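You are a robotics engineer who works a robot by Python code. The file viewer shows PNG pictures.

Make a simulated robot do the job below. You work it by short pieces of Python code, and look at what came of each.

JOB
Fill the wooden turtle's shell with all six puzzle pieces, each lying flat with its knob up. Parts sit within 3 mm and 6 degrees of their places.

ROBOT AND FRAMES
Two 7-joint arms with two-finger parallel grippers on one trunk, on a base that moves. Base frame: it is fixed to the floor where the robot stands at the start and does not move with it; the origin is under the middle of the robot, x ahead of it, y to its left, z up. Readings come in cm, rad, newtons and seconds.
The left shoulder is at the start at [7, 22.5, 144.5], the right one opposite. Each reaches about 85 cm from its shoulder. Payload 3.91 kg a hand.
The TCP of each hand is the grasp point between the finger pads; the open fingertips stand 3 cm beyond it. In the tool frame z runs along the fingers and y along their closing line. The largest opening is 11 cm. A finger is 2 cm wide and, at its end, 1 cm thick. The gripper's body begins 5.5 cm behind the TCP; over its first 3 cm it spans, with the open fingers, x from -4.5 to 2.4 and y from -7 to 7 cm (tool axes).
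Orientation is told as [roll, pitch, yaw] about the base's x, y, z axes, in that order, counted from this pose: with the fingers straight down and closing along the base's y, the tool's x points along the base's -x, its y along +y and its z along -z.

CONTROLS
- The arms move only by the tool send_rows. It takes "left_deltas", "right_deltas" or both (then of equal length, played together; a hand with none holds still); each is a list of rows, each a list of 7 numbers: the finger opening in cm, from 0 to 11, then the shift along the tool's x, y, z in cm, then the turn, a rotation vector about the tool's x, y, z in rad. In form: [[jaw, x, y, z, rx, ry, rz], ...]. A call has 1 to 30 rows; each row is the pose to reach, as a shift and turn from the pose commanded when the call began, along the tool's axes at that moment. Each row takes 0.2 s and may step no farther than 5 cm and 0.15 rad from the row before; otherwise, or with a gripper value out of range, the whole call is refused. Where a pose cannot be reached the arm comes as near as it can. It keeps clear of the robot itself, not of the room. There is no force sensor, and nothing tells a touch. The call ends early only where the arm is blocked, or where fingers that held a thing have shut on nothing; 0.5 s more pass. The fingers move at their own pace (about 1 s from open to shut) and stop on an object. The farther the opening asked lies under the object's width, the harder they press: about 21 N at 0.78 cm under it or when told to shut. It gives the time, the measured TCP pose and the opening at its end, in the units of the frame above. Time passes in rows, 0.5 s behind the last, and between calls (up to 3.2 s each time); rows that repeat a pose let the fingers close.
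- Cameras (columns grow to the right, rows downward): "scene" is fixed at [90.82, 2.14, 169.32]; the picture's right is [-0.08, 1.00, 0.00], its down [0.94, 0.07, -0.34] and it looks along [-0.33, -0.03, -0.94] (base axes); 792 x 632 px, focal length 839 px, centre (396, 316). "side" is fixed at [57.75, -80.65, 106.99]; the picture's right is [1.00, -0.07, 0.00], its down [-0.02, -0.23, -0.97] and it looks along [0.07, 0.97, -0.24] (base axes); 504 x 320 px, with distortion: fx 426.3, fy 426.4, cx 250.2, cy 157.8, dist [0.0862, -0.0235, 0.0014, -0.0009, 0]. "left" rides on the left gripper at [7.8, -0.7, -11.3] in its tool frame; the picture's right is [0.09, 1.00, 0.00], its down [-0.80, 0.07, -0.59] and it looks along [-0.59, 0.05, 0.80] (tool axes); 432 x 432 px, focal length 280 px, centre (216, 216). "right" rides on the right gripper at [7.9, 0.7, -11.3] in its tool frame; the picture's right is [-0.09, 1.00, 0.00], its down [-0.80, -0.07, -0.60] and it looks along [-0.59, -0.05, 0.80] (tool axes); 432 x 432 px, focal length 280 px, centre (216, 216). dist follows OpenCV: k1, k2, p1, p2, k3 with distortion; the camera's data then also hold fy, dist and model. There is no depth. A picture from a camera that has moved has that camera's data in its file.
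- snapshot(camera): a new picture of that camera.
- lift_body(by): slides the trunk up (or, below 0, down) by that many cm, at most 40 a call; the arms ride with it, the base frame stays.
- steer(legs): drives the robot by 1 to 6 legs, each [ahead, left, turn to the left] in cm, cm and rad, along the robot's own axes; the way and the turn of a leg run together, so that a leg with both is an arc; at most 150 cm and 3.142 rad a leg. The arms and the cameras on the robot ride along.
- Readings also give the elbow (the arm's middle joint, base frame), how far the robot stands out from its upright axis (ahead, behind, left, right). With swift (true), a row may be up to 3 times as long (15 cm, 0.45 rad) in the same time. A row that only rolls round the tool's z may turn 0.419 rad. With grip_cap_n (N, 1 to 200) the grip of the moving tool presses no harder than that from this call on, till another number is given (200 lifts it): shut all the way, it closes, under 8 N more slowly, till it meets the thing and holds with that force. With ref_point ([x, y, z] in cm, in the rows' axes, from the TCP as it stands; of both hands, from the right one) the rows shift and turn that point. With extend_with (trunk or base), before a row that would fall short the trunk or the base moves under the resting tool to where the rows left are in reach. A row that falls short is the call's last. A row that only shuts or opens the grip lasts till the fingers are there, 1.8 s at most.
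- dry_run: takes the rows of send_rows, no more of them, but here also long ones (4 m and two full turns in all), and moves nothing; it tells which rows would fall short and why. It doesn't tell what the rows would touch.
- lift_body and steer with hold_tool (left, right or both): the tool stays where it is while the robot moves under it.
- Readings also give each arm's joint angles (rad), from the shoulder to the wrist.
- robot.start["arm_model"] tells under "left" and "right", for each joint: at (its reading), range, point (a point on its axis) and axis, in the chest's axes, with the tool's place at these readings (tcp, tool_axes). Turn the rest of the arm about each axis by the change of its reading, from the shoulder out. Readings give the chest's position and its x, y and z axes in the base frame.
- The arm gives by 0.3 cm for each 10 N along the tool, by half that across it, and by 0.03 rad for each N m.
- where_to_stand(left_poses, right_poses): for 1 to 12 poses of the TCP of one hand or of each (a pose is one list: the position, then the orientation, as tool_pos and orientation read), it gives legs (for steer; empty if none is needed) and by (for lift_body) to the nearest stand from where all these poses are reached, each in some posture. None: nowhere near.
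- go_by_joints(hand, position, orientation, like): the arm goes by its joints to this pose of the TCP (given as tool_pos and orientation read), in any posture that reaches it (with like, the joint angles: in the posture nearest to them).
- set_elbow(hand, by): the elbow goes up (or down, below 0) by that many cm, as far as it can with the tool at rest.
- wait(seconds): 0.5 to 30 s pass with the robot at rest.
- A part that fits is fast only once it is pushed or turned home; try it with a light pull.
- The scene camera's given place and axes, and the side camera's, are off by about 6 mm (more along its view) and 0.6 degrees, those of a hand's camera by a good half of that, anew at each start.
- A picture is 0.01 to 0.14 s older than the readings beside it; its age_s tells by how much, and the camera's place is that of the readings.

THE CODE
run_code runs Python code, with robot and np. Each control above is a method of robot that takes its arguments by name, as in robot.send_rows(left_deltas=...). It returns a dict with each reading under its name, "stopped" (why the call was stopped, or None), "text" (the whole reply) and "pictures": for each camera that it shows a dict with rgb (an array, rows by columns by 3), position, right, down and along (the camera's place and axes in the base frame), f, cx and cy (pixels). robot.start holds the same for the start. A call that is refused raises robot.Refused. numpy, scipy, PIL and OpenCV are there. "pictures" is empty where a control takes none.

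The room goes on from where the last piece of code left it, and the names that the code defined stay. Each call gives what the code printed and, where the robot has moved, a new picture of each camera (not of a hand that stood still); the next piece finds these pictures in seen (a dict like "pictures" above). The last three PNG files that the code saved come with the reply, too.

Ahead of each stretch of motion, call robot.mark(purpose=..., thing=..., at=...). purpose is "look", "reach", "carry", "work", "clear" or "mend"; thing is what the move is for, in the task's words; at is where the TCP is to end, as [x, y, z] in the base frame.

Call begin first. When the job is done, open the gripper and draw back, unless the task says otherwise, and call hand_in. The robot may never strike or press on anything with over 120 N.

Request:
begin()

```text
The code runs in /workdir/runs/start0.
time_s: 0.0
left_tool_pos: [52.91, 21.1, 101.33]
left_orientation: [0.001, -0.001, -0.001]
left_finger_gap: 11.0
left_joint angles: [0.367, -0.108, 0.267, 1.363, -1.012, -1.799, 0.787]
left_elbow: [19.61, 19.8, 117.45]
right_tool_pos: [40.62, -17.7, 99.63]
right_orientation: [0.001, 0.0, 0.001]
right_finger_gap: 11.0
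right_joint angles: [-0.126, -0.094, 0.026, 1.866, -0.501, -1.758, 0.456]
right_elbow: [5.32, -19.52, 114.67]
trunk travel left (down, up): [-94.0, 0.0]
robot x, y, heading: [-0.24, 0.28, 0.004]
stands out: [58.1, 26.5, 31.8, 28.5]
chest position: [0.49, 0.11, 144.58]
chest axes: [[1.0, 0.0, -0.0033], [0.0, 1.0, -0.0001], [0.0033, 0.0001, 1.0]]
at 0 s; pictures: scene, right, left, side
```

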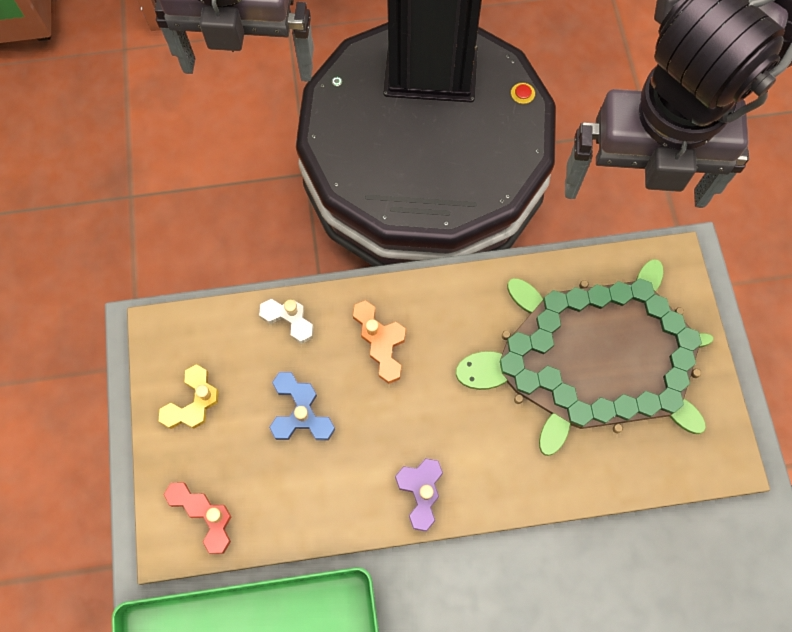

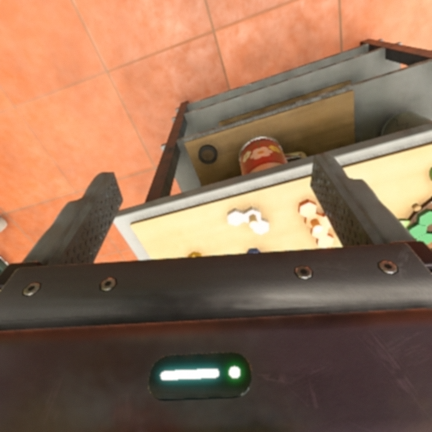

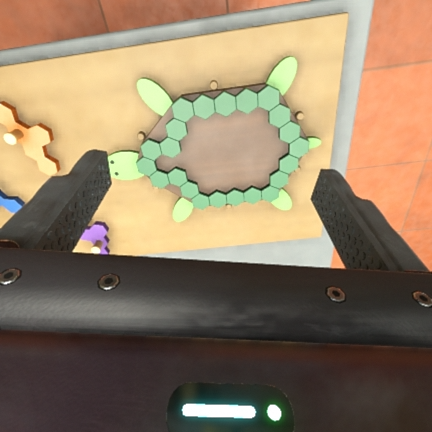

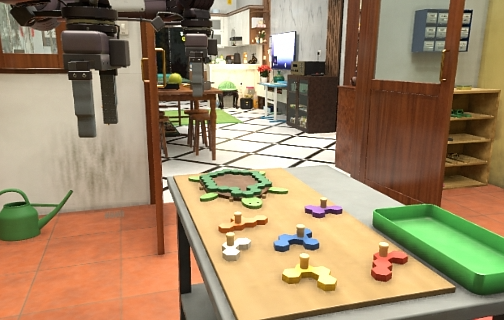

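```python
import cv2, json, pickle
from PIL import Image
S=robot.start
print(S.keys())
for k,v in S['pictures'].items():
    print(k,{a:(b if a!='rgb' else b.shape) for a,b in v.items()})
print(S['arm_model'])
P0=S['pictures']
def crop(img,x0,y0,x1,y1,s,name,interp=cv2.INTER_CUBIC):
    c=cv2.resize(np.ascontiguousarray(img[y0:y1,x0:x1]),None,fx=s,fy=s,interpolation=interp)
    Image.fromarray(c).save(name)
crop(P0['scene']['rgb'],440,240,730,470,4,'a.png')
crop(P0['scene']['rgb'],140,280,460,570,4,'b.png')
crop(P0['side']['rgb'],160,150,460,320,4,'c.png')
```

```text
dict_keys(['stopped', 'text', 'time_s', 'left_tool_pos', 'left_orientation', 'left_finger_gap', 'left_joint angles', 'left_elbow', 'right_tool_pos', 'right_orientation', 'right_finger_gap', 'right_joint angles', 'right_elbow', 'trunk travel left (down, up)', 'robot x, y, heading', 'stands out', 'chest position', 'chest axes', 'pictures', 'arm_model'])
scene {'position': array([ 90.82,   2.14, 169.32]), 'right': array([-0.0751,  0.9972,  0.    ]), 'down': array([ 0.9393,  0.0708, -0.3357]), 'along': array([-0.3348, -0.0252, -0.942 ]), 'f': 839.4, 'cx': 396.0, 'cy': 316.0, 'age_s': 0.07, 'rgb': (632, 792, 3)}
right {'position': array([ 32.73, -17.09, 110.9 ]), 'right': array([8.88e-02, 9.96e-01, 9.00e-04]), 'down': array([ 0.8015, -0.0719,  0.5936]), 'along': array([ 0.5914, -0.052 , -0.8047]), 'f': 279.6, 'cx': 216.0, 'cy': 216.0, 'age_s': 0.037, 'rgb': (432, 432, 3)}
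left {'position': array([ 45.03,  20.36, 112.78]), 'right': array([-8.810e-02,  9.961e-01, -6.000e-04]), 'down': array([0.8014, 0.0713, 0.5939]), 'along': array([ 0.5916,  0.0519, -0.8045]), 'f': 279.6, 'cx': 216.0, 'cy': 216.0, 'age_s': 0.02, 'rgb': (432, 432, 3)}
side {'position': array([ 57.75, -80.65, 106.99]), 'right': array([ 0.9975, -0.0706,  0.    ]), 'down': array([-0.0166, -0.2345, -0.972 ]), 'along': array([ 0.0687,  0.9695, -0.2351]), 'f': 426.3, 'cx': 250.2, 'cy': 157.8, 'fy': 426.4, 'dist': array([ 0.0862, -0.0235,  0.0014, -0.0009,  0.    ]), 'model': 'radial', 'age_s': 0.085, 'rgb': (320, 504, 3)}
{'left': {'at': [0.36704, -0.10856, 0.26704, 1.36397, -1.01281, -1.79874, 0.78627], 'range': [[-1.15192, 2.96706], [-0.40143, 2.56563], [-2.56563, 2.56563], [0.03491, 2.51327], [-1.46608, 1.46608], [-2.00713, 2.00713], [-3.00197, 3.00197]], 'point': [[6.53, 15.48, 0.04], [6.53, 22.48, 0.04], [9.76, 21.51, -8.3], [19.14, 19.76, -27.11], [46.94, 26.12, -25.49], [52.1, 20.95, -23.76], [52.13, 20.95, -29.26]], 'axis': [[0.0, -1.0, -0.0001], [0.9322, 0.0, 0.3619], [-0.3598, 0.1082, 0.9267], [0.2081, -0.9589, 0.1927], [-0.1653, 0.1597, 0.9732], [-0.7077, -0.7065, -0.0043], [-0.0058, -0.0002, 1.0]], 'slides': [False, False, False, False, False, False, False], 'tcp': [52.21, 20.96, -42.76], 'tool_axes': [[-1.0, -0.0001, -0.0058], [-0.0001, 1.0, 0.0002], [0.0058, 0.0002, -1.0]]}, 'right': {'at': [-0.12584, -0.09355, 0.02531, 1.86646, -0.50091, -1.75807, 0.45623], 'range': [[-1.15192, 2.96706], [-0.40143, 2.56563], [-2.56563, 2.56563], [0.03491, 2.51327], [-1.46608, 1.46608], [-2.00713, 2.00713], [-3.00197, 3.00197]], 'point': [[6.53, -15.52, 0.04], [6.53, -22.52, 0.04], [5.43, -21.68, -8.86], [4.86, -19.76, -29.86], [33.26, -21.06, -27.01], [39.86, -17.82, -25.57], [39.9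, -17.82, -31.07]], 'axis': [[0.0, -1.0, -0.0001], [-0.9925, 0.0, 0.1222], [-0.1217, 0.0935, -0.9882], [-0.0366, -0.9953, -0.0897], [0.1726, 0.0821, -0.9816], [0.4406, -0.8977, 0.0024], [0.0056, 0.0001, -1.0]], 'slides': [False, False, False, False, False, False, False], 'tcp': [39.97, -17.81, -44.57], 'tool_axes': [[-1.0, 0.0, -0.0056], [0.0, 1.0, 0.0001], [0.0056, 0.0001, -1.0]]}}
at 0 s; pictures: a.png, b.png, c.png
```

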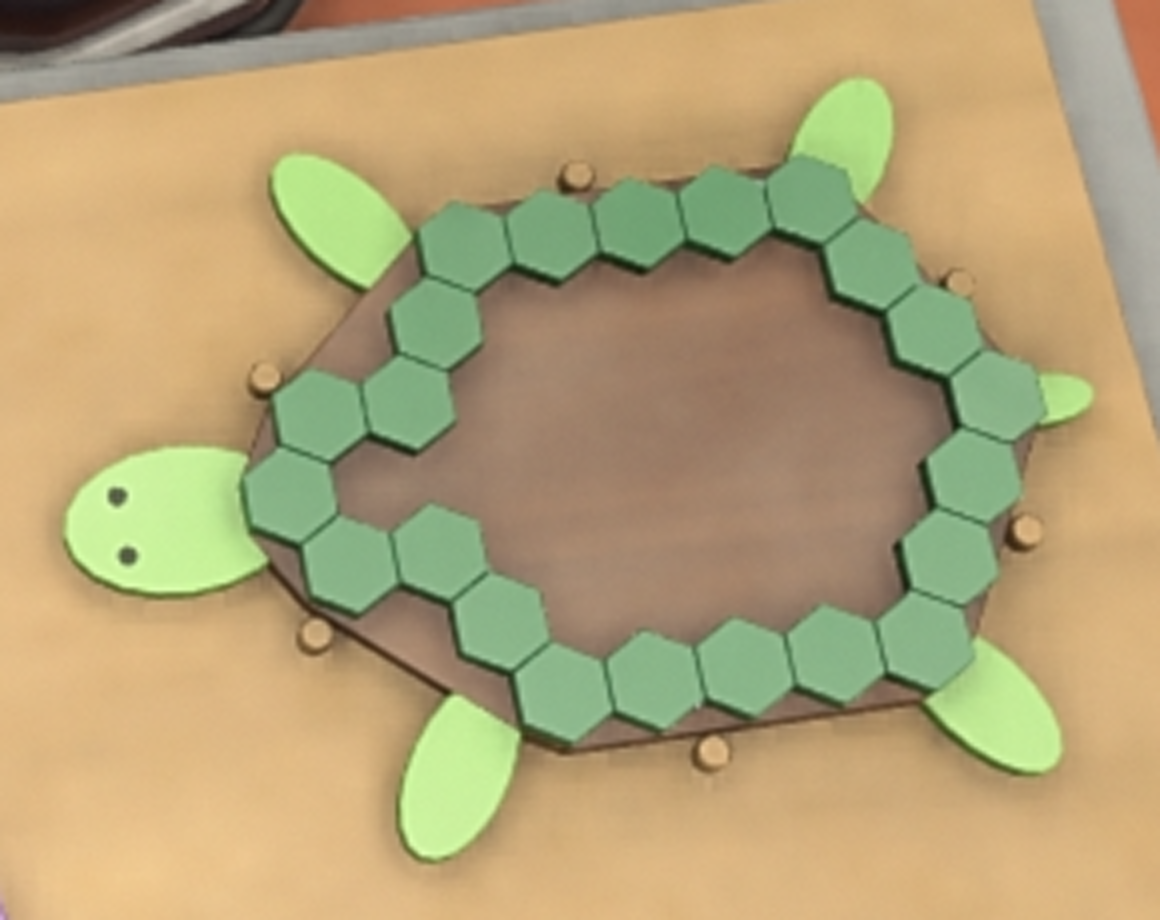

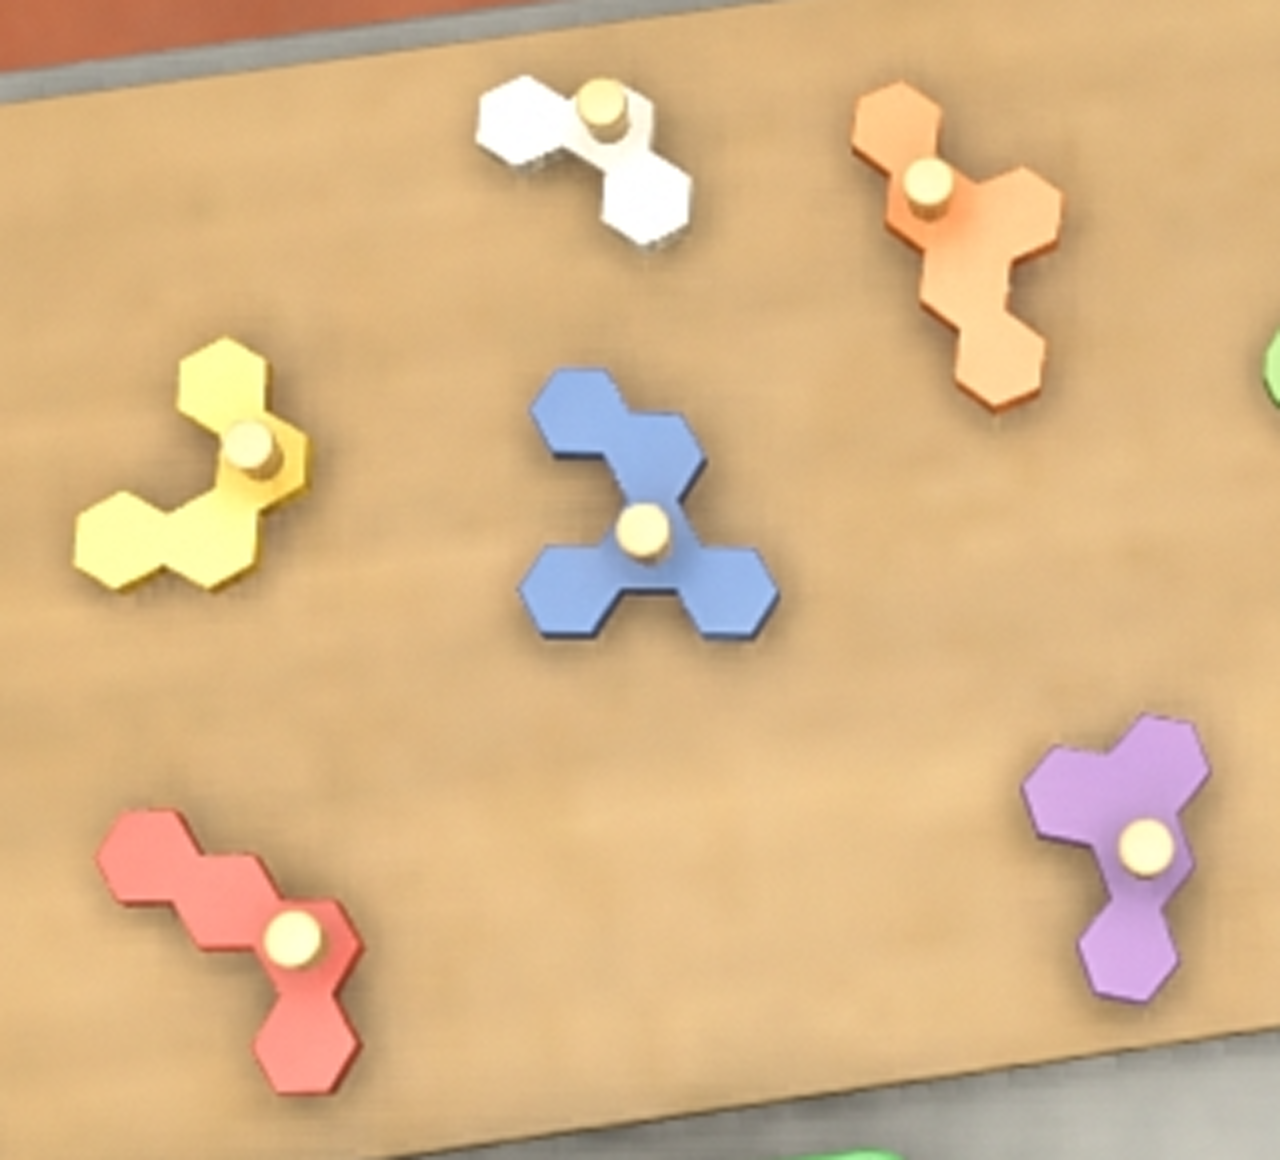

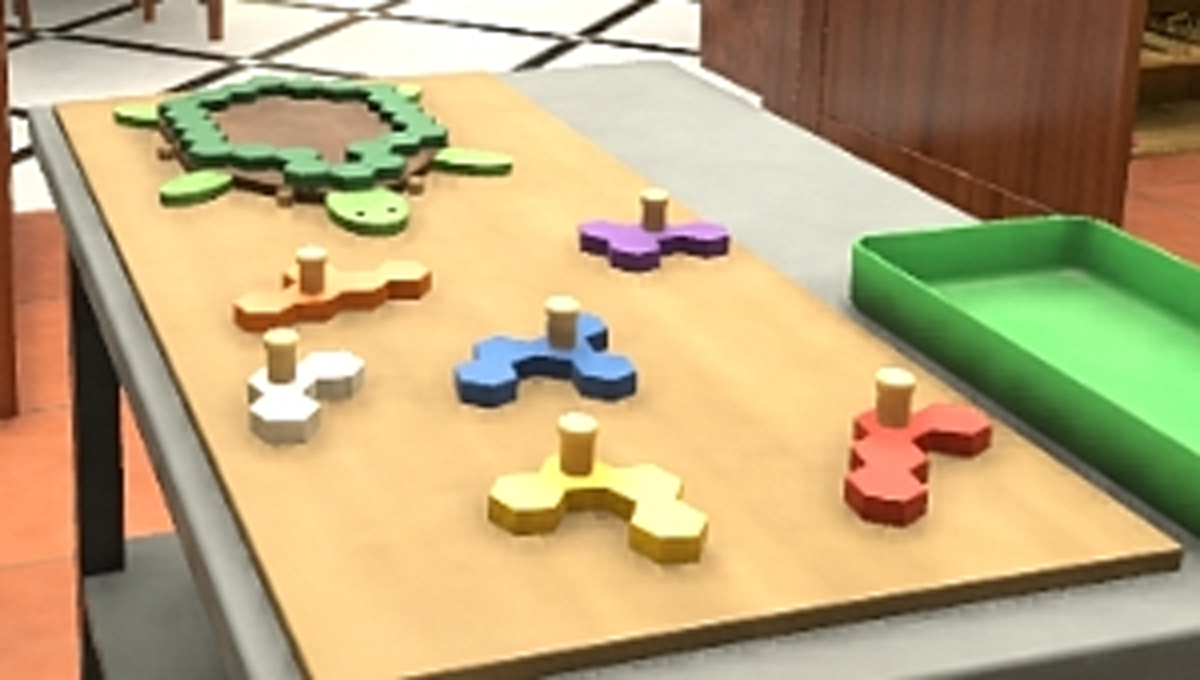

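```python
from scipy.optimize import least_squares
from scipy.spatial.transform import Rotation as Rot
def camR(c):
    M=np.array([c['right'],c['down'],c['along']],float)
    u,s,vt=np.linalg.svd(M); return u@vt
def proj(c,X):
    X=np.atleast_2d(X); Y=(X-c['position'])@camR(c).T
    x=Y[:,0]/Y[:,2]; y=Y[:,1]/Y[:,2]
    if 'dist' in c:
        k1,k2,p1,p2,k3=c['dist']; r2=x*x+y*y; d=1+k1*r2+k2*r2*r2+k3*r2**3
        x,y=x*d+2*p1*x*y+p2*(r2+2*x*x), y*d+p1*(r2+2*y*y)+2*p2*x*y
    return np.c_[c['f']*x+c['cx'],c.get('fy',c['f'])*y+c['cy']]
def ray(c,uv):
    uv=np.atleast_2d(np.array(uv,float))
    if 'dist' in c:
        K=np.array([[c['f'],0,c['cx']],[0,c['fy'],c['cy']],[0,0,1]])
        n=cv2.undistortPoints(uv.reshape(-1,1,2),K,np.array(c['dist'])).reshape(-1,2)
    else: n=(uv-[c['cx'],c['cy']])/c['f']
    d=np.c_[n,np.ones(len(n))]@camR(c)
    return d/np.linalg.norm(d,axis=1)[:,None]
def onz(c,uv,z):
    d=ray(c,uv); return c['position']+d*((z-c['position'][2])/d[:,2])[:,None]
def tri(obs):
    A=np.zeros((3,3));b=np.zeros(3)
    for c,uv in obs:
        d=ray(c,uv)[0];M=np.eye(3)-np.outer(d,d);A+=M;b+=M@c['position']
    X=np.linalg.solve(A,b)
    return X,[np.round(proj(c,X)[0]-uv,1) for c,uv in obs]
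sc,sd=P0['scene'],P0['side']
kn={'white':((602,101),(281,336)),'orange':((928,181),(311,253)),'yellow':((249,444),(578,423)),'blue':((643,529),(562,304)),'red':((293,938),(895,377)),'purple':((1146,846),(654,194))}
for k,(a,b) in kn.items():
    print(k,tri([(sc,np.array(a)/4+[140,280]),(sd,np.array(b)/4+[160,150])]))
crop(P0['left']['rgb'],90,40,340,240,5,'a.png')
crop(P0['right']['rgb'],180,170,432,270,5,'b.png')
crop(P0['left']['rgb'],0,80,130,270,6,'c.png')
```

```text
white (array([ 58.50424383, -12.76349825,  77.49336747]), [array([-1.3,  5.8]), array([-3.8, -1.3])])
orange (array([60.21022411, -3.09383178, 77.46949374]), [array([-1.3,  5.6]), array([-3.3, -1.1])])
yellow (array([ 69.46841167, -21.57434891,  77.44939881]), [array([-2.5,  6.1]), array([-4.8, -1.2])])
blue (array([ 71.03079494, -10.22768849,  77.46547761]), [array([-2.2,  5.9]), array([-3.8, -1. ])])
red (array([ 82.82931566, -18.43207408,  77.43726933]), [array([-3.5,  6.2]), array([-4.8, -0.7])])
purple (array([78.67105362,  4.28309526, 77.40925502]), [array([-2.3,  6.1]), array([-3.2, -0.7])])
at 0 s; pictures: a.png, b.png, c.png
```

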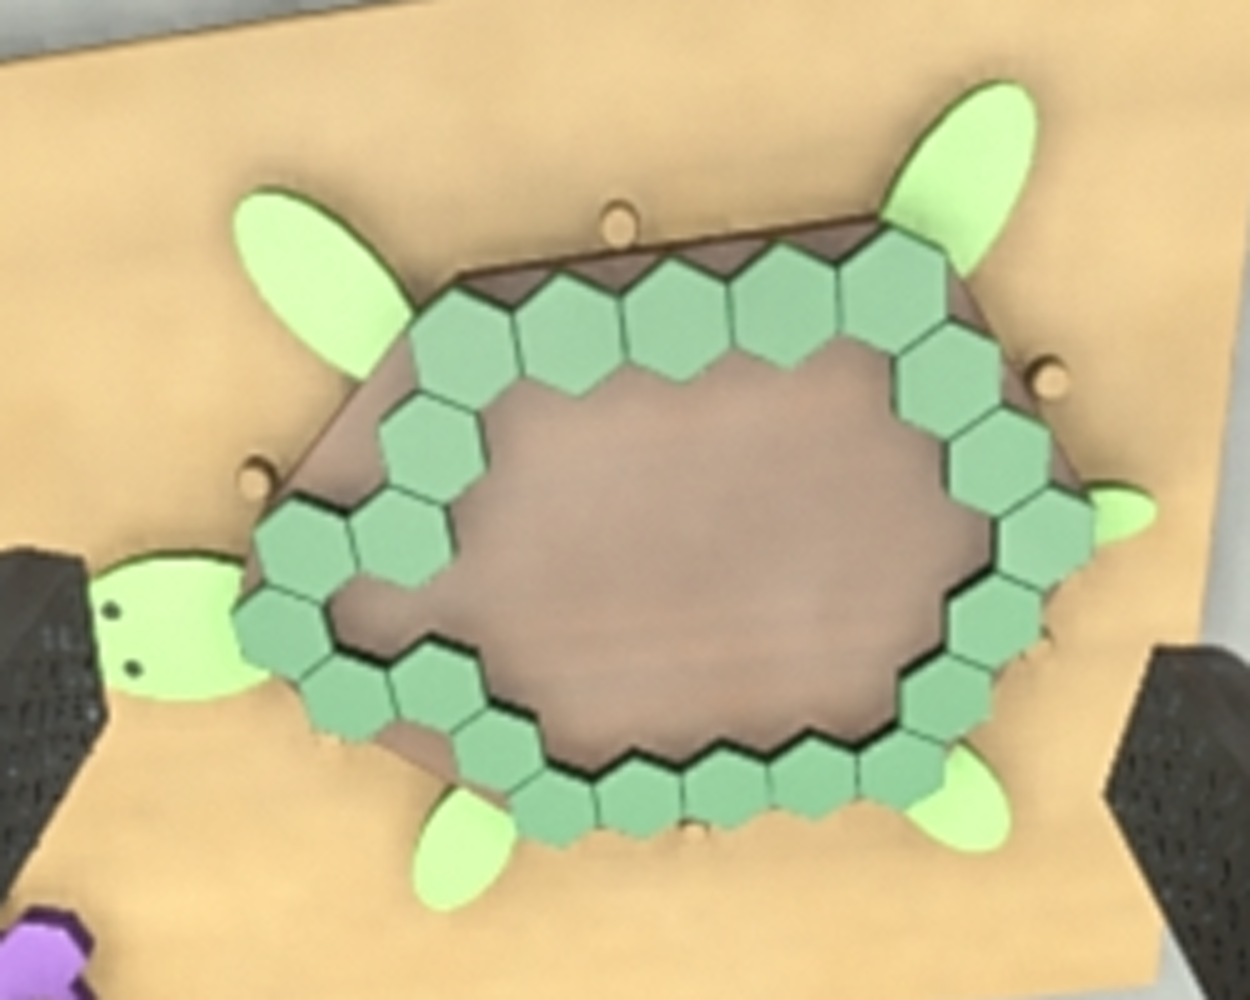

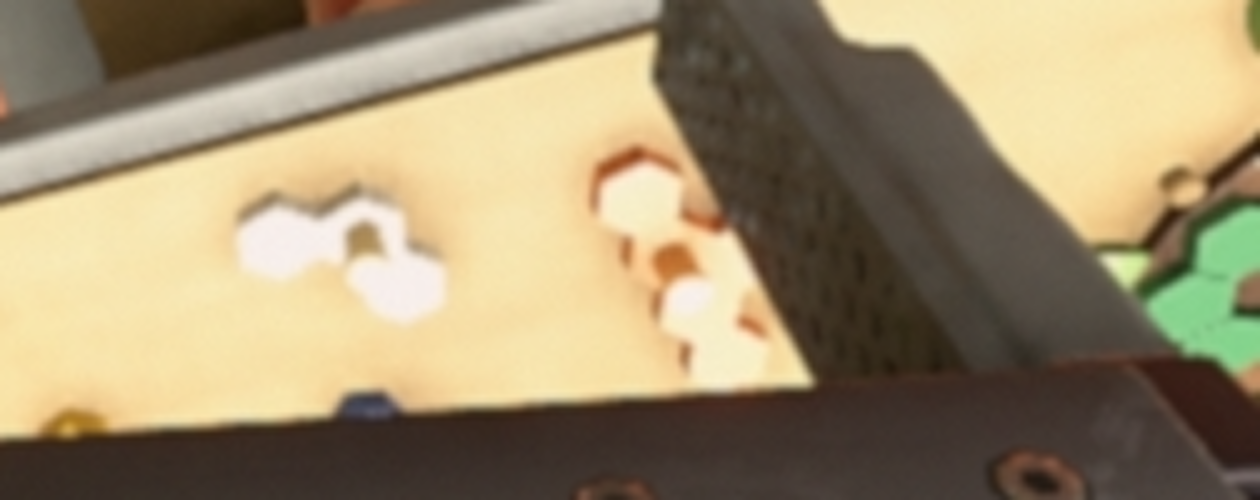

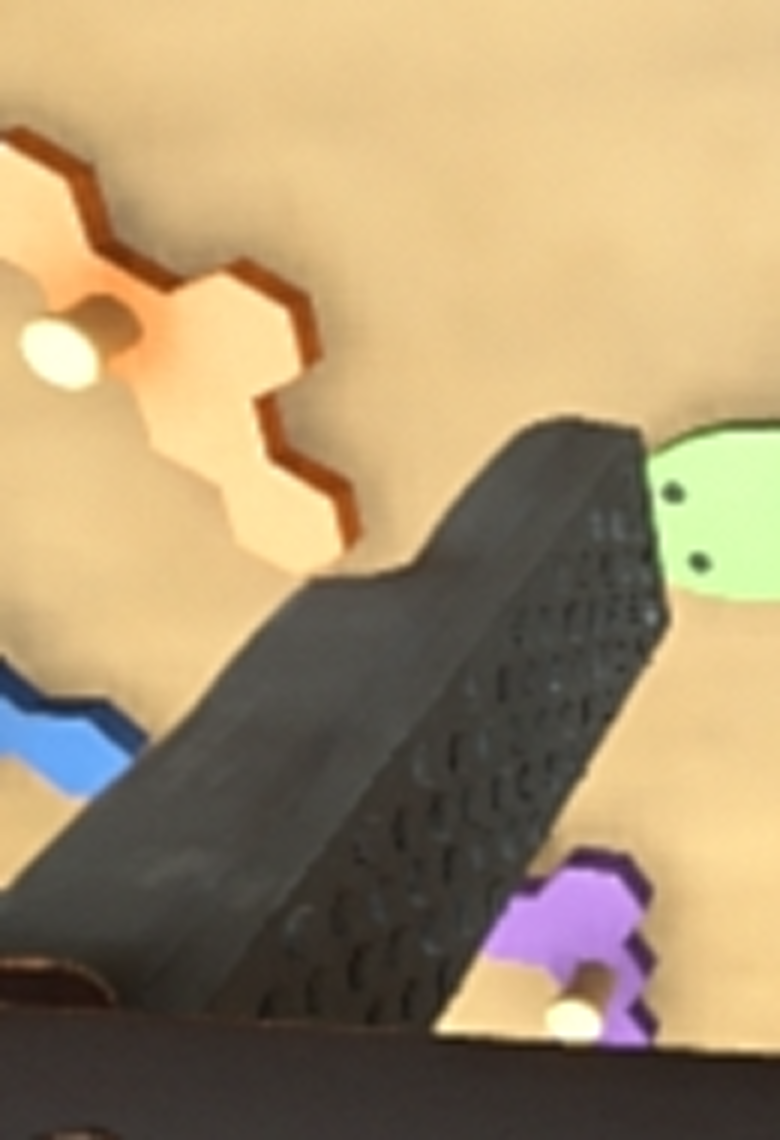

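```python
cellsPx={'white':[(610,127),(521,120),(646,197)],
'orange':[(931,204),(897,128),(1018,214),(965,281),(1000,358)],
'yellow':[(261,461),(222,383),(212,538),(120,539)],
'blue':[(648,546),(654,456),(579,410),(571,589),(726,591)],
'red':[(306,946),(227,901),(149,855),(306,1044)],
'purple':[(1144,856),(1160,762),(1074,793),(1129,953)]}
ring=[(0,0),(0,1),(1,1),(1,2),(1,3),(2,3),(3,3),(4,3),(5,3),(6,2),(7,1),(8,0),(8,-1),(8,-2),(8,-3),(7,-3),(6,-3),(5,-3),(4,-3),(3,-2),(2,-1),(1,-1)]
ringPx=[(290,495),(318,414),(409,402),(435,322),(463,246),(551,234),(638,222),(724,211),(810,199),(871,264),(934,329),(997,395),(973,475),(949,555),(926,641),(836,654),(745,667),(654,680),(562,692),(499,621),(439,551),(349,564)]
ringL=[(283,632),(305,545),(404,537),(432,447),(465,347),(569,334),(676,319),(784,305),(893,290),(948,380),(999,462),(1046,538),(995,620),(947,698),(902,769),(813,777),(726,785),(639,794),(553,803),(498,748),(437,687),(346,697)]
cav=[(q,0) for q in range(1,8)]+[(q,1) for q in range(2,7)]+[(q,2) for q in range(2,6)]+[(q,-1) for q in range(3,8)]+[(q,-2) for q in range(4,8)]
B=np.array([[1,0],[.5,np.sqrt(3)/2]])
def R2(t): return np.array([[np.cos(t),-np.sin(t)],[np.sin(t),np.cos(t)]])
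def simfit(L,W):
    l=L[:,0]+1j*L[:,1];w=W[:,0]+1j*W[:,1]
    A=np.c_[l,np.ones(len(l))];s=np.linalg.lstsq(A,w,rcond=None)[0]
    return abs(s[0]),np.angle(s[0]),np.array([s[1].real,s[1].imag]),np.abs(A@s-w).max()
T=np.array([tri([(sc,np.array(a)/4+[440,240]),(P0['left'],np.array(b)/5+[90,40])])[0] for a,b in zip(ringPx,ringL)])
print(T.round(2)[::3]); print(simfit(np.array(ring)@B,T))
shape={};pose0={}
for k,px in cellsPx.items():
    W=onz(sc,np.array(px)/4+[140,280],75.4)[:,:2]
    d=W-W[0];a=np.linalg.norm(d[1]);t=np.arctan2(d[1,1],d[1,0])
    L=(d@R2(t))/a@np.linalg.inv(B)
    shape[k]=[tuple(int(v) for v in x) for x in np.round(L)]
    f=simfit(np.array(shape[k])@B,W);pose0[k]=np.r_[f[2],f[1]]
    print(k,shape[k],f)
def rot(c,n):
    q,r=c
    for _ in range(n%6): q,r=-r,q+r
    return (q,r)
opts={k:[(n,c,frozenset((rot(s,n)[0]+c[0],rot(s,n)[1]+c[1]) for s in sh)) for n in range(6) for c in cav] for k,sh in shape.items()}
opts={k:[o for o in v if o[2]<=set(cav)] for k,v in opts.items()}
sols=[]
def solve(free,left,cur):
    if not left: sols.append(dict(cur));return
    c=min(free)
    for k in left:
        for o in opts[k]:
            if c in o[2] and o[2]<=free: solve(free-o[2],left-{k},cur+[(k,o)])
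solve(frozenset(cav),frozenset(shape),[])
ft=simfit(np.array(ring)@B,T)
for s in sols:
    print({k:(o[0],o[1],round(np.degrees((ft[1]+o[0]*np.pi/3-pose0[k][2]+np.pi)%(2*np.pi)-np.pi))) for k,o in s.items()})
```

```text
[[63.04 12.86 78.33]
 [57.58 16.86 78.35]
 [54.03 22.66 78.17]
 [54.85 29.45 77.96]
 [61.07 32.16 77.93]
 [66.54 28.1  77.94]
 [68.13 20.51 77.99]
 [64.92 14.53 78.3 ]]
(np.float64(2.5728661564076387), np.float64(1.7867058376766822), array([63.02935571, 12.8160517 ]), np.float64(0.05721180859977098))
white [(0, 0), (1, 0), (-1, 1)] (np.float64(2.5942308313285367), np.float64(-1.5456812662338133), array([ 57.76644817, -12.7321137 ]), np.float64(0.07471413037843815))
orange [(0, 0), (1, 0), (0, -1), (-1, 0), (-2, 0)] (np.float64(2.5808908848943206), np.float64(-2.658716509833916), array([59.51856857, -2.97092614]), np.float64(0.018655175746171038))
yellow [(0, 0), (1, 0), (-1, 1), (-1, 2)] (np.float64(2.617558378528914), np.float64(-2.5277674276060984), array([ 68.68971586, -21.47453039]), np.float64(0.04976896193462733))
blue [(0, 0), (1, 0), (1, 1), (-1, 1), (0, -1)] (np.float64(2.5931345051090466), np.float64(-3.0796221339210597), array([ 70.32770358, -10.09154045]), np.float64(0.07691883878694465))
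red [(0, 0), (1, 0), (2, 0), (-1, 1)] (np.float64(2.5951551341416694), np.float64(-1.983536206629174), array([ 82.14441236, -18.16609044]), np.float64(0.050383805983808226))
purple [(0, 0), (1, 0), (0, 1), (-1, 0)] (np.float64(2.630841819072576), np.float64(3.033060542284644), array([78.00390042,  4.52636688]), np.float64(0.052627187507223))
{'orange': (3, (2, 0), 75), 'purple': (3, (3, 2), 109), 'white': (0, (4, -2), -169), 'blue': (5, (5, -1), -141), 'yellow': (3, (5, 1), 67), 'red': (2, (7, 0), -24)}
at 0 s; pictures: none, as the robot has not moved
```

```python
sol={k:(o[0],o[1]) for k,o in sols[0].items()}
names=list(shape)
def adj(c,e):
    R=camR(c); d=dict(c)
    d['position']=np.array(c['position'])+R.T@e[:3]
    R=Rot.from_rotvec(e[3:]).as_matrix().T@R
    d['right'],d['down'],d['along']=R
    return d
def px(p,s,o): return (np.array(p,float))/s+np.array(o)
par={'scene':np.zeros(6),'side':np.zeros(6),'left':np.zeros(6),'right':np.zeros(6),'a':np.array([2.6]),'zp':np.array([75.4]),'hk':np.array([2.]),'zr':np.array([76.]),'T':np.r_[ft[2],ft[1]]}
for k in names: par[k]=pose0[k].copy()
def cellsW(p,cells,a,z):
    W=(np.array(cells,float)@B*a)@R2(p[2]).T+p[:2]; return np.c_[W,np.full(len(W),z)]
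def pack(par,keys): return np.concatenate([par[k] for k in keys])
def unpack(x,par,keys):
    p=dict(par);i=0
    for k in keys: n=len(par[k]);p[k]=x[i:i+n];i+=n
    return p
def res0(p):
    C={k:adj(P0[k],p[k]) for k in P0};a=p['a'][0];r=[]
    W=cellsW(p['T'],ring,a,p['zr'][0])
    r+=[(proj(C['scene'],W)-px(ringPx,4,[440,240])).ravel()/.4,(proj(C['left'],W)-px(ringL,5,[90,40])).ravel()/.4]
    r+=[(proj(C['side'],W[[0,1,21]])-px([(352,168),(306,163),(378,158)],4,[160,150])).ravel()/.8]
    for k in names:
        W=cellsW(p[k],shape[k],a,p['zp'][0]);K=W[0]+[0,0,p['hk'][0]]
        r+=[(proj(C['scene'],W)-px(cellsPx[k],4,[140,280])).ravel()/.5,(proj(C['scene'],K)-px(kn[k][0],4,[140,280])).ravel()/.4,(proj(C['side'],K)-px(kn[k][1],4,[160,150])).ravel()/.4]
        if k=='white': r+=[(proj(C['right'],W[1:])-px([(277,243),(403,288)],5,[180,170])).ravel()/.6,(proj(C['side'],W[1:])-px([(285,408),(333,361)],4,[160,150])).ravel()/.6]
        if k=='yellow': r+=[(proj(C['side'],W[[1,3]])-px([(526,490),(668,519)],4,[160,150])).ravel()/.6]
        if k=='red': r+=[(proj(C['side'],W[[2,3]])-px([(886,483),(956,415)],4,[160,150])).ravel()/.6]
        if k=='orange': r+=[(proj(C['right'],W[1])-px([(638,199)],5,[180,170])).ravel()/.6,(proj(C['left'],np.r_[K[None],W[[2,4]]])-px([(61,351),(237,335),(283,518)],6,[0,80])).ravel()/.5]
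        if k=='purple': r+=[(proj(C['left'],K)-px([(575,1019)],6,[0,80])).ravel()/.5]
    return np.concatenate(r+[prior(p)])
def prior(p):
    s=np.r_[.4,.4,.7,[np.radians(.4)]*3]
    return np.r_[p['scene']/s,p['side']/s,p['left']/(s*.55),p['right']/(s*.55)]
keys=list(par)
o=least_squares(lambda x:res0(unpack(x,par,keys)),pack(par,keys))
par=unpack(o.x,par,keys);sg=unpack(np.sqrt(np.diag(np.linalg.inv(o.jac.T@o.jac))),par,keys)
np.set_printoptions(precision=3,suppress=True,linewidth=160)
for k in keys: print(k,par[k],sg[k])
print(np.sqrt(np.mean(o.fun**2)))
goal={k:np.r_[cellsW(par['T'],[sol[k][1]],par['a'][0],0)[0,:2],par['T'][2]+sol[k][0]*np.pi/3] for k in names}
def wrap(t): return (t+np.pi)%(2*np.pi)-np.pi
poses=[]
for k in names:
    d=wrap(goal[k][2]-par[k][2]);print(k,goal[k],np.degrees(d))
    poses+=[[*par[k][:2],79,0,0,-d/2],[*goal[k][:2],79.5,0,0,d/2]]
poses=[[float(v) for v in p] for p in poses]
for kw in ('left_poses','right_poses'):
    try: print(kw,robot.where_to_stand(**{kw:poses})['text'])
    except Exception as e: print(e)
```

```text
scene [-0.312  0.343 -0.638 -0.002 -0.008 -0.001] [0.279 0.31  0.41  0.003 0.003 0.003]
side [-0.375 -0.485 -0.086  0.003  0.001 -0.002] [0.283 0.27  0.442 0.002 0.003 0.003]
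left [-0.035 -0.156  0.581 -0.002  0.004 -0.001] [0.191 0.173 0.255 0.003 0.003 0.003]
right [ 0.087  0.035 -0.21  -0.     0.001  0.   ] [0.181 0.175 0.318 0.003 0.003 0.004]
a [2.602] [0.014]
zp [76.453] [0.277]
hk [1.897] [0.042]
zr [77.061] [0.28]
T [63.486 12.417  1.791] [0.217 0.185 0.003]
white [ 58.817 -13.661  -1.543] [0.205 0.185 0.014]
orange [60.529 -3.987 -2.658] [0.206 0.175 0.008]
yellow [ 69.708 -22.335  -2.532] [0.224 0.21  0.011]
blue [ 71.298 -11.     -3.076] [0.225 0.184 0.01 ]
red [ 83.07  -19.013  -1.981] [0.261 0.209 0.008]
purple [78.893  3.539  3.036] [0.248 0.182 0.013]
0.5809625900931488
white [66.177 21.021  1.791] -168.93685048357426
orange [62.348 17.496  4.933] 74.92176987206196
yellow [58.157 25.891  4.933] 67.7152756687517
blue [63.125 24.337  7.027] -141.13458284710606
red [59.503 30.193  3.886] -23.879195414048922
purple [56.812 21.589  4.933] 108.66774046166267
left_poses legs: [[30.0, -30.0, 0.0]]
by: -30.0
right_poses legs: [[15.0, 7.5, 0.0], [0.0, 0.0, 0.524]]
by: -30.0
at 0 s; pictures: scene, side
```

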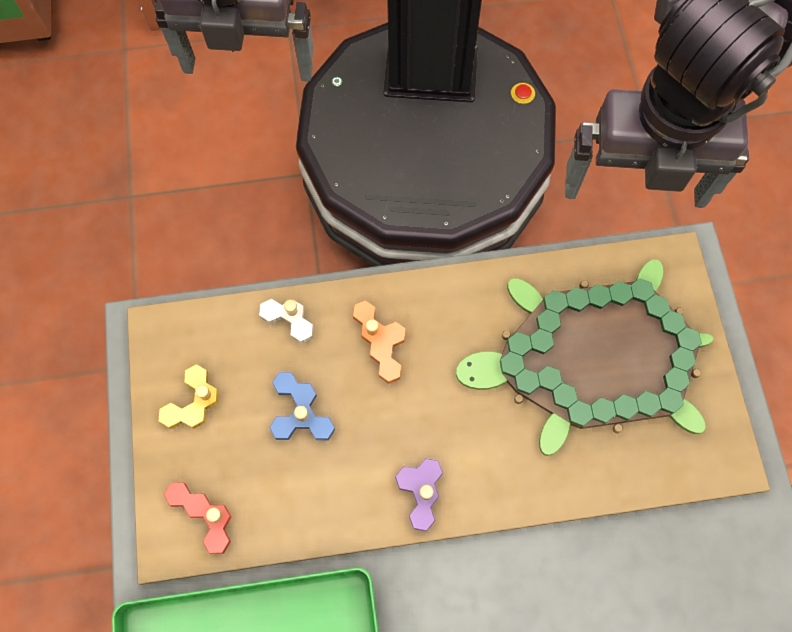

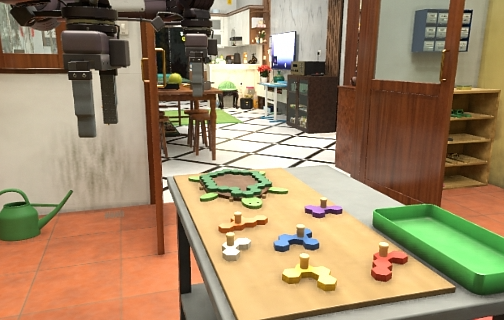

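```python
Cs=adj(sc,par['scene'])
print('table',onz(Cs,[(106,304),(713,223),(113,610),(792,470)],74.8)); print('tray',onz(Cs,[(115,605),(370,570)],79))
AM=S['arm_model']
def fk(h,q,full=False):
    m=AM[h];R=np.eye(3);t=np.zeros(3);pts=[];axs=[]
    for i in range(7):
        p=np.array(m['point'][i]);a=np.array(m['axis'][i]);a=a/np.linalg.norm(a)
        pts.append(R@p+t);axs.append(R@a)
        Ri=cv2.Rodrigues(a*(q[i]-m['at'][i]))[0]
        t=R@(p-Ri@p)+t;R=R@Ri
    P=R@np.array(m['tcp'])+t;Rt=R@np.array(m['tool_axes']).T
    return (P,Rt,np.array(pts),np.array(axs)) if full else (P,Rt)
R0=np.diag([-1.,1,-1])
def oriR(o): return Rot.from_euler('xyz',o).as_matrix()@R0
def ik(h,P,Rt,q0,it=60):
    rg=np.array(AM[h]['range']);q=np.array(q0,float);mid=rg.mean(1);half=(rg[:,1]-rg[:,0])/2
    for i in range(it):
        p,R,pts,axs=fk(h,q,True)
        e=np.r_[(P-p)/30,cv2.Rodrigues(Rt@R.T)[0].ravel()]
        J=np.r_[np.cross(axs,p-pts).T/30,axs.T]
        Ji=J.T@np.linalg.inv(J@J.T+1e-3*np.eye(6))
        u=(q-mid)/half
        dq=Ji@e+(np.eye(7)-Ji@J)@(-.3*u**5)*(i<it-8)
        dq*=min(1,.4/(np.abs(dq).max()+1e-9));q=np.clip(q+dq,rg[:,0],rg[:,1])
    return q,np.linalg.norm(e)*30,np.min(np.minimum(q-rg[:,0],rg[:,1]-q)[:6])
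def test(h,bx,by,th,dz,verbose=False):
    Rb=Rot.from_euler('z',th).as_matrix();c=np.array([bx+.7,by,144.58+dz]);w=9;E=0
    pl=[par[k][:2] for k in names]+[goal[k][:2] for k in ('white','red','purple')]
    for p in pl:
      for z in (80,88):
        q,e,m=ik(h,Rb.T@(np.r_[p,z]-c),Rb.T@oriR([0,0,0]),AM[h]['at'],30)
        if verbose: print(p,z,q,round(e,2),round(m,2))
        w=min(w,m);E=max(E,e)
    return round(E,2),round(w,2)
import time;t0=time.time()
for h,L in (('left',[(20,-20,0),(20,-30,0),(20,-10,-.4),(20,-20,-.4),(18,-5,-.6),(15,-10,-.6)]),('right',[(20,10,0),(20,20,0),(20,0,.4),(20,10,.4),(15,7.5,.52),(20,5,.6)])):
    for b in L:
        print(h,b,[(dz,test(h,*b,dz)) for dz in (-15,-22,-30)])
print(time.time()-t0)
```

```text
table [[ 59.04  -36.552  74.8  ]
 [ 42.659  36.977  74.8  ]
 [ 93.499 -29.038  74.8  ]
 [ 72.833  44.368  74.8  ]]
tray [[ 92.912 -27.559  79.   ]
 [ 87.444  -1.794  79.   ]]
left (20, -20, 0) [(-15, (np.float64(1.89), np.float64(0.05))), (-22, (np.float64(1.11), np.float64(0.0))), (-30, (np.float64(10.71), np.float64(0.0)))]
left (20, -30, 0) [(-15, (np.float64(0.0), np.float64(0.17))), (-22, (np.float64(1.11), np.float64(0.0))), (-30, (np.float64(11.12), np.float64(0.0)))]
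left (20, -10, -0.4) [(-15, (np.float64(0.0), np.float64(0.0))), (-22, (np.float64(1.28), np.float64(0.0))), (-30, (np.float64(11.6), np.float64(0.0)))]
left (20, -20, -0.4) [(-15, (np.float64(0.0), np.float64(0.16))), (-22, (np.float64(1.28), np.float64(0.0))), (-30, (np.float64(11.54), np.float64(0.0)))]
left (18, -5, -0.6) [(-15, (np.float64(5.54), np.float64(0.0))), (-22, (np.float64(5.81), np.float64(0.0))), (-30, (np.float64(11.61), np.float64(0.0)))]
left (15, -10, -0.6) [(-15, (np.float64(0.0), np.float64(0.09))), (-22, (np.float64(1.13), np.float64(0.0))), (-30, (np.float64(11.59), np.float64(0.0)))]
right (20, 10, 0) [(-15, (np.float64(2.37), np.float64(0.0))), (-22, (np.float64(3.44), np.float64(0.0))), (-30, (np.float64(11.25), np.float64(0.0)))]
right (20, 20, 0) [(-15, (np.float64(0.0), np.float64(0.17))), (-22, (np.float64(1.16), np.float64(0.0))), (-30, (np.float64(10.88), np.float64(0.0)))]
right (20, 0, 0.4) [(-15, (np.float64(0.0), np.float64(0.04))), (-22, (np.float64(1.11), np.float64(0.0))), (-30, (np.float64(11.61), np.float64(0.0)))]
right (20, 10, 0.4) [(-15, (np.float64(0.0), np.float64(0.1))), (-22, (np.float64(0.99), np.float64(0.0))), (-30, (np.float64(11.52), np.float64(0.0)))]
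right (15, 7.5, 0.52) [(-15, (np.float64(0.0), np.float64(0.14))), (-22, (np.float64(0.85), np.float64(0.0))), (-30, (np.float64(11.64), np.float64(0.0)))]
right (20, 5, 0.6) [(-15, (np.float64(1.15), np.float64(0.0))), (-22, (np.float64(1.18), np.float64(0.0))), (-30, (np.float64(11.04), np.float64(0.0)))]
2.950284957885742
at 0 s; pictures: none, as the robot has not moved
```

```python
out=[]
for bx in (15,18,21):
  for by in (-10,-14,-18,-22):
    for th in (-.4,-.5,-.6):
      for dz in (-9,-13,-16):
        cl=(59-bx)*.976+(-36.5-by)*.218
        e,m=test('left',bx,by,th,dz)
        rx=bx+40.6*np.cos(th)+17.7*np.sin(th)
        if e<.05: out.append((m,bx,by,th,dz,round(cl,1),round(rx,1)))
for o_ in sorted(out,reverse=True)[:25]: print([float(v) for v in o_])
print(test('left',18,-16,-.5,-13,True))
```

```text
[0.23, 15.0, -22.0, -0.4, -9.0, 39.8, 45.5]
[0.21, 18.0, -18.0, -0.4, -9.0, 36.0, 48.5]
[0.21, 18.0, -22.0, -0.4, -13.0, 36.9, 48.5]
[0.21, 15.0, -18.0, -0.4, -13.0, 38.9, 45.5]
[0.21, 15.0, -18.0, -0.5, -13.0, 38.9, 42.1]
[0.21, 15.0, -22.0, -0.4, -13.0, 39.8, 45.5]
[0.2, 18.0, -18.0, -0.5, -13.0, 36.0, 45.1]
[0.2, 15.0, -18.0, -0.5, -9.0, 38.9, 42.1]
[0.19, 18.0, -18.0, -0.4, -13.0, 36.0, 48.5]
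[0.18, 21.0, -22.0, -0.4, -13.0, 33.9, 51.5]
[0.18, 18.0, -22.0, -0.4, -9.0, 36.9, 48.5]
[0.18, 15.0, -14.0, -0.6, -9.0, 38.0, 38.5]
[0.18, 15.0, -14.0, -0.6, -13.0, 38.0, 38.5]
[0.18, 15.0, -22.0, -0.5, -13.0, 39.8, 42.1]
[0.17, 15.0, -14.0, -0.5, -13.0, 38.0, 42.1]
[0.17, 15.0, -22.0, -0.5, -9.0, 39.8, 42.1]
[0.16, 18.0, -18.0, -0.5, -9.0, 36.0, 45.1]
[0.15, 21.0, -18.0, -0.4, -9.0, 33.1, 51.5]
[0.15, 21.0, -18.0, -0.5, -13.0, 33.1, 48.1]
[0.15, 15.0, -18.0, -0.6, -13.0, 38.9, 38.5]
[0.14, 21.0, -22.0, -0.4, -9.0, 33.9, 51.5]
[0.14, 18.0, -14.0, -0.6, -9.0, 35.1, 41.5]
[0.14, 18.0, -22.0, -0.5, -13.0, 36.9, 45.1]
[0.14, 15.0, -14.0, -0.4, -13.0, 38.0, 45.5]
[0.14, 15.0, -14.0, -0.4, -16.0, 38.0, 45.5]
[ 58.817 -13.661] 80 [-0.296  0.     0.106  1.828 -0.731 -1.524  1.128] 0.0 0.4
[ 58.817 -13.661] 88 [-0.342 -0.061  0.044  2.086 -0.246 -1.75   0.68 ] 0.0 0.26
[60.529 -3.987] 80 [-0.325 -0.113  0.466  1.866 -0.825 -1.508  0.848] 0.0 0.29
[60.529 -3.987] 88 [-0.376 -0.176  0.355  2.138 -0.166 -1.73   0.27 ] 0.0 0.23
[ 69.708 -22.335] 80 [ 0.174  0.035  0.001  1.355 -0.73  -1.52   1.222] 0.0 0.44
[ 69.708 -22.335] 88 [ 0.132 -0.071  0.037  1.623 -0.389 -1.77   0.855] 0.0 0.24
[ 71.298 -11.   ] 80 [ 0.049  0.038  0.309  1.488 -0.78  -1.541  0.969] 0.0 0.44
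[ 71.298 -11.   ] 88 [ 0.037 -0.073  0.32   1.754 -0.392 -1.785  0.566] 0.0 0.22
[ 83.07  -19.013] 80 [ 0.598  0.202 -0.024  0.763 -0.74  -1.302  1.126] 0.0 0.6
[ 83.07  -19.013] 88 [ 0.535  0.079  0.221  1.081 -0.724 -1.641  0.993] 0.0 0.37
[78.893  3.539] 80 [ 0.187  0.224  0.612  1.223 -0.843 -1.477  0.698] 0.0 0.53
[78.893  3.539] 88 [ 0.238  0.069  0.732  1.504 -0.607 -1.764  0.37 ] 0.0 0.24
[66.177 21.021] 80 [-0.008  0.05   1.216  1.506 -0.852 -1.542  0.135] 0.0 0.45
[66.177 21.021] 88 [ 0.106 -0.041  1.27   1.771 -0.547 -1.797 -0.232] 0.0 0.21
[59.503 30.193] 80 [-0.024  0.087  1.508  1.462 -0.848 -1.536 -0.16 ] 0.0 0.47
[59.503 30.193] 88 [ 0.107  0.031  1.553  1.73  -0.522 -1.792 -0.542] 0.0 0.22
[56.812 21.589] 80 [-0.051 -0.176  1.44   1.732 -0.909 -1.54  -0.034] 0.0 0.23
[56.812 21.589] 88 [ 0.097 -0.251  1.504  1.996 -0.577 -1.787 -0.44 ] 0.0 0.15
(np.float64(0.0), np.float64(0.15))
at 0 s; pictures: none, as the robot has not moved
```

```python
LOG=[]
def snap(r,tag,cams=('left','scene','side')):
    e={'tag':tag,'r':{k:v for k,v in r.items() if k!='pictures'}}
    for c in cams:
        s=robot.snapshot(camera=c); e[c]=s['pictures'][c]
        if c=='left': e['rs']={k:v for k,v in s.items() if k!='pictures'}
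    LOG.append(e);return e
LOG.append({'tag':'start','r':{k:v for k,v in S.items() if k!='pictures'},**P0})
robot.mark(purpose='reach',thing='red puzzle piece',at=[72,-22,90.3])
r=robot.steer(legs=[[19.2,-16.8,-0.42]]);print(r['text'])
e=snap(r,'steer');print(e['rs'])
if r['stopped'] is None:
    r=robot.lift_body(by=-11);print(r['text']);snap(r,'lift')
```

```text
time_s: 2.5
left_tool_pos: [72.22, -22.95, 101.51]
left_orientation: [0.0, 0.002, -0.417]
left_finger_gap: 11.0
left_joint angles: [0.368, -0.11, 0.269, 1.365, -1.012, -1.801, 0.785]
left_elbow: [41.09, -10.22, 117.41]
right_tool_pos: [45.24, -53.34, 99.59]
right_orientation: [0.001, 0.002, -0.419]
right_finger_gap: 11.0
right_joint angles: [-0.126, -0.094, 0.026, 1.868, -0.501, -1.759, 0.456]
right_elbow: [11.92, -40.78, 114.73]
trunk travel left (down, up): [-94.0, 0.0]
robot x, y, heading: [15.65, -20.11, -0.417]
stands out: [58.2, 26.5, 31.7, 28.6]
chest position: [15.81, -20.74, 144.57]
chest axes: [[0.9138, -0.4061, -0.004], [0.4061, 0.9138, 0.0005], [0.0034, -0.0021, 1.0]]
{'stopped': None, 'text': 'taken', 'taken': ''}
time_s: 4.4
left_tool_pos: [72.11, -22.74, 90.41]
left_orientation: [-0.001, 0.001, -0.417]
left_finger_gap: 11.0
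left_joint angles: [0.368, -0.11, 0.265, 1.367, -1.002, -1.801, 0.777]
left_elbow: [41.27, -10.5, 106.41]
right_tool_pos: [45.12, -53.22, 88.67]
right_orientation: [-0.001, 0.002, -0.417]
right_finger_gap: 11.0
right_joint angles: [-0.124, -0.096, 0.028, 1.868, -0.504, -1.763, 0.457]
right_elbow: [12.25, -40.65, 103.4]
trunk travel left (down, up): [-83.0, 11.0]
robot x, y, heading: [15.64, -20.1, -0.415]
stands out: [58.1, 26.5, 31.8, 28.5]
chest position: [15.67, -20.51, 133.52]
chest axes: [[0.9139, -0.4059, -0.0031], [0.4059, 0.9139, -0.0001], [0.0029, -0.0012, 1.0]]
at 4 s; pictures: scene, right, left, side
```

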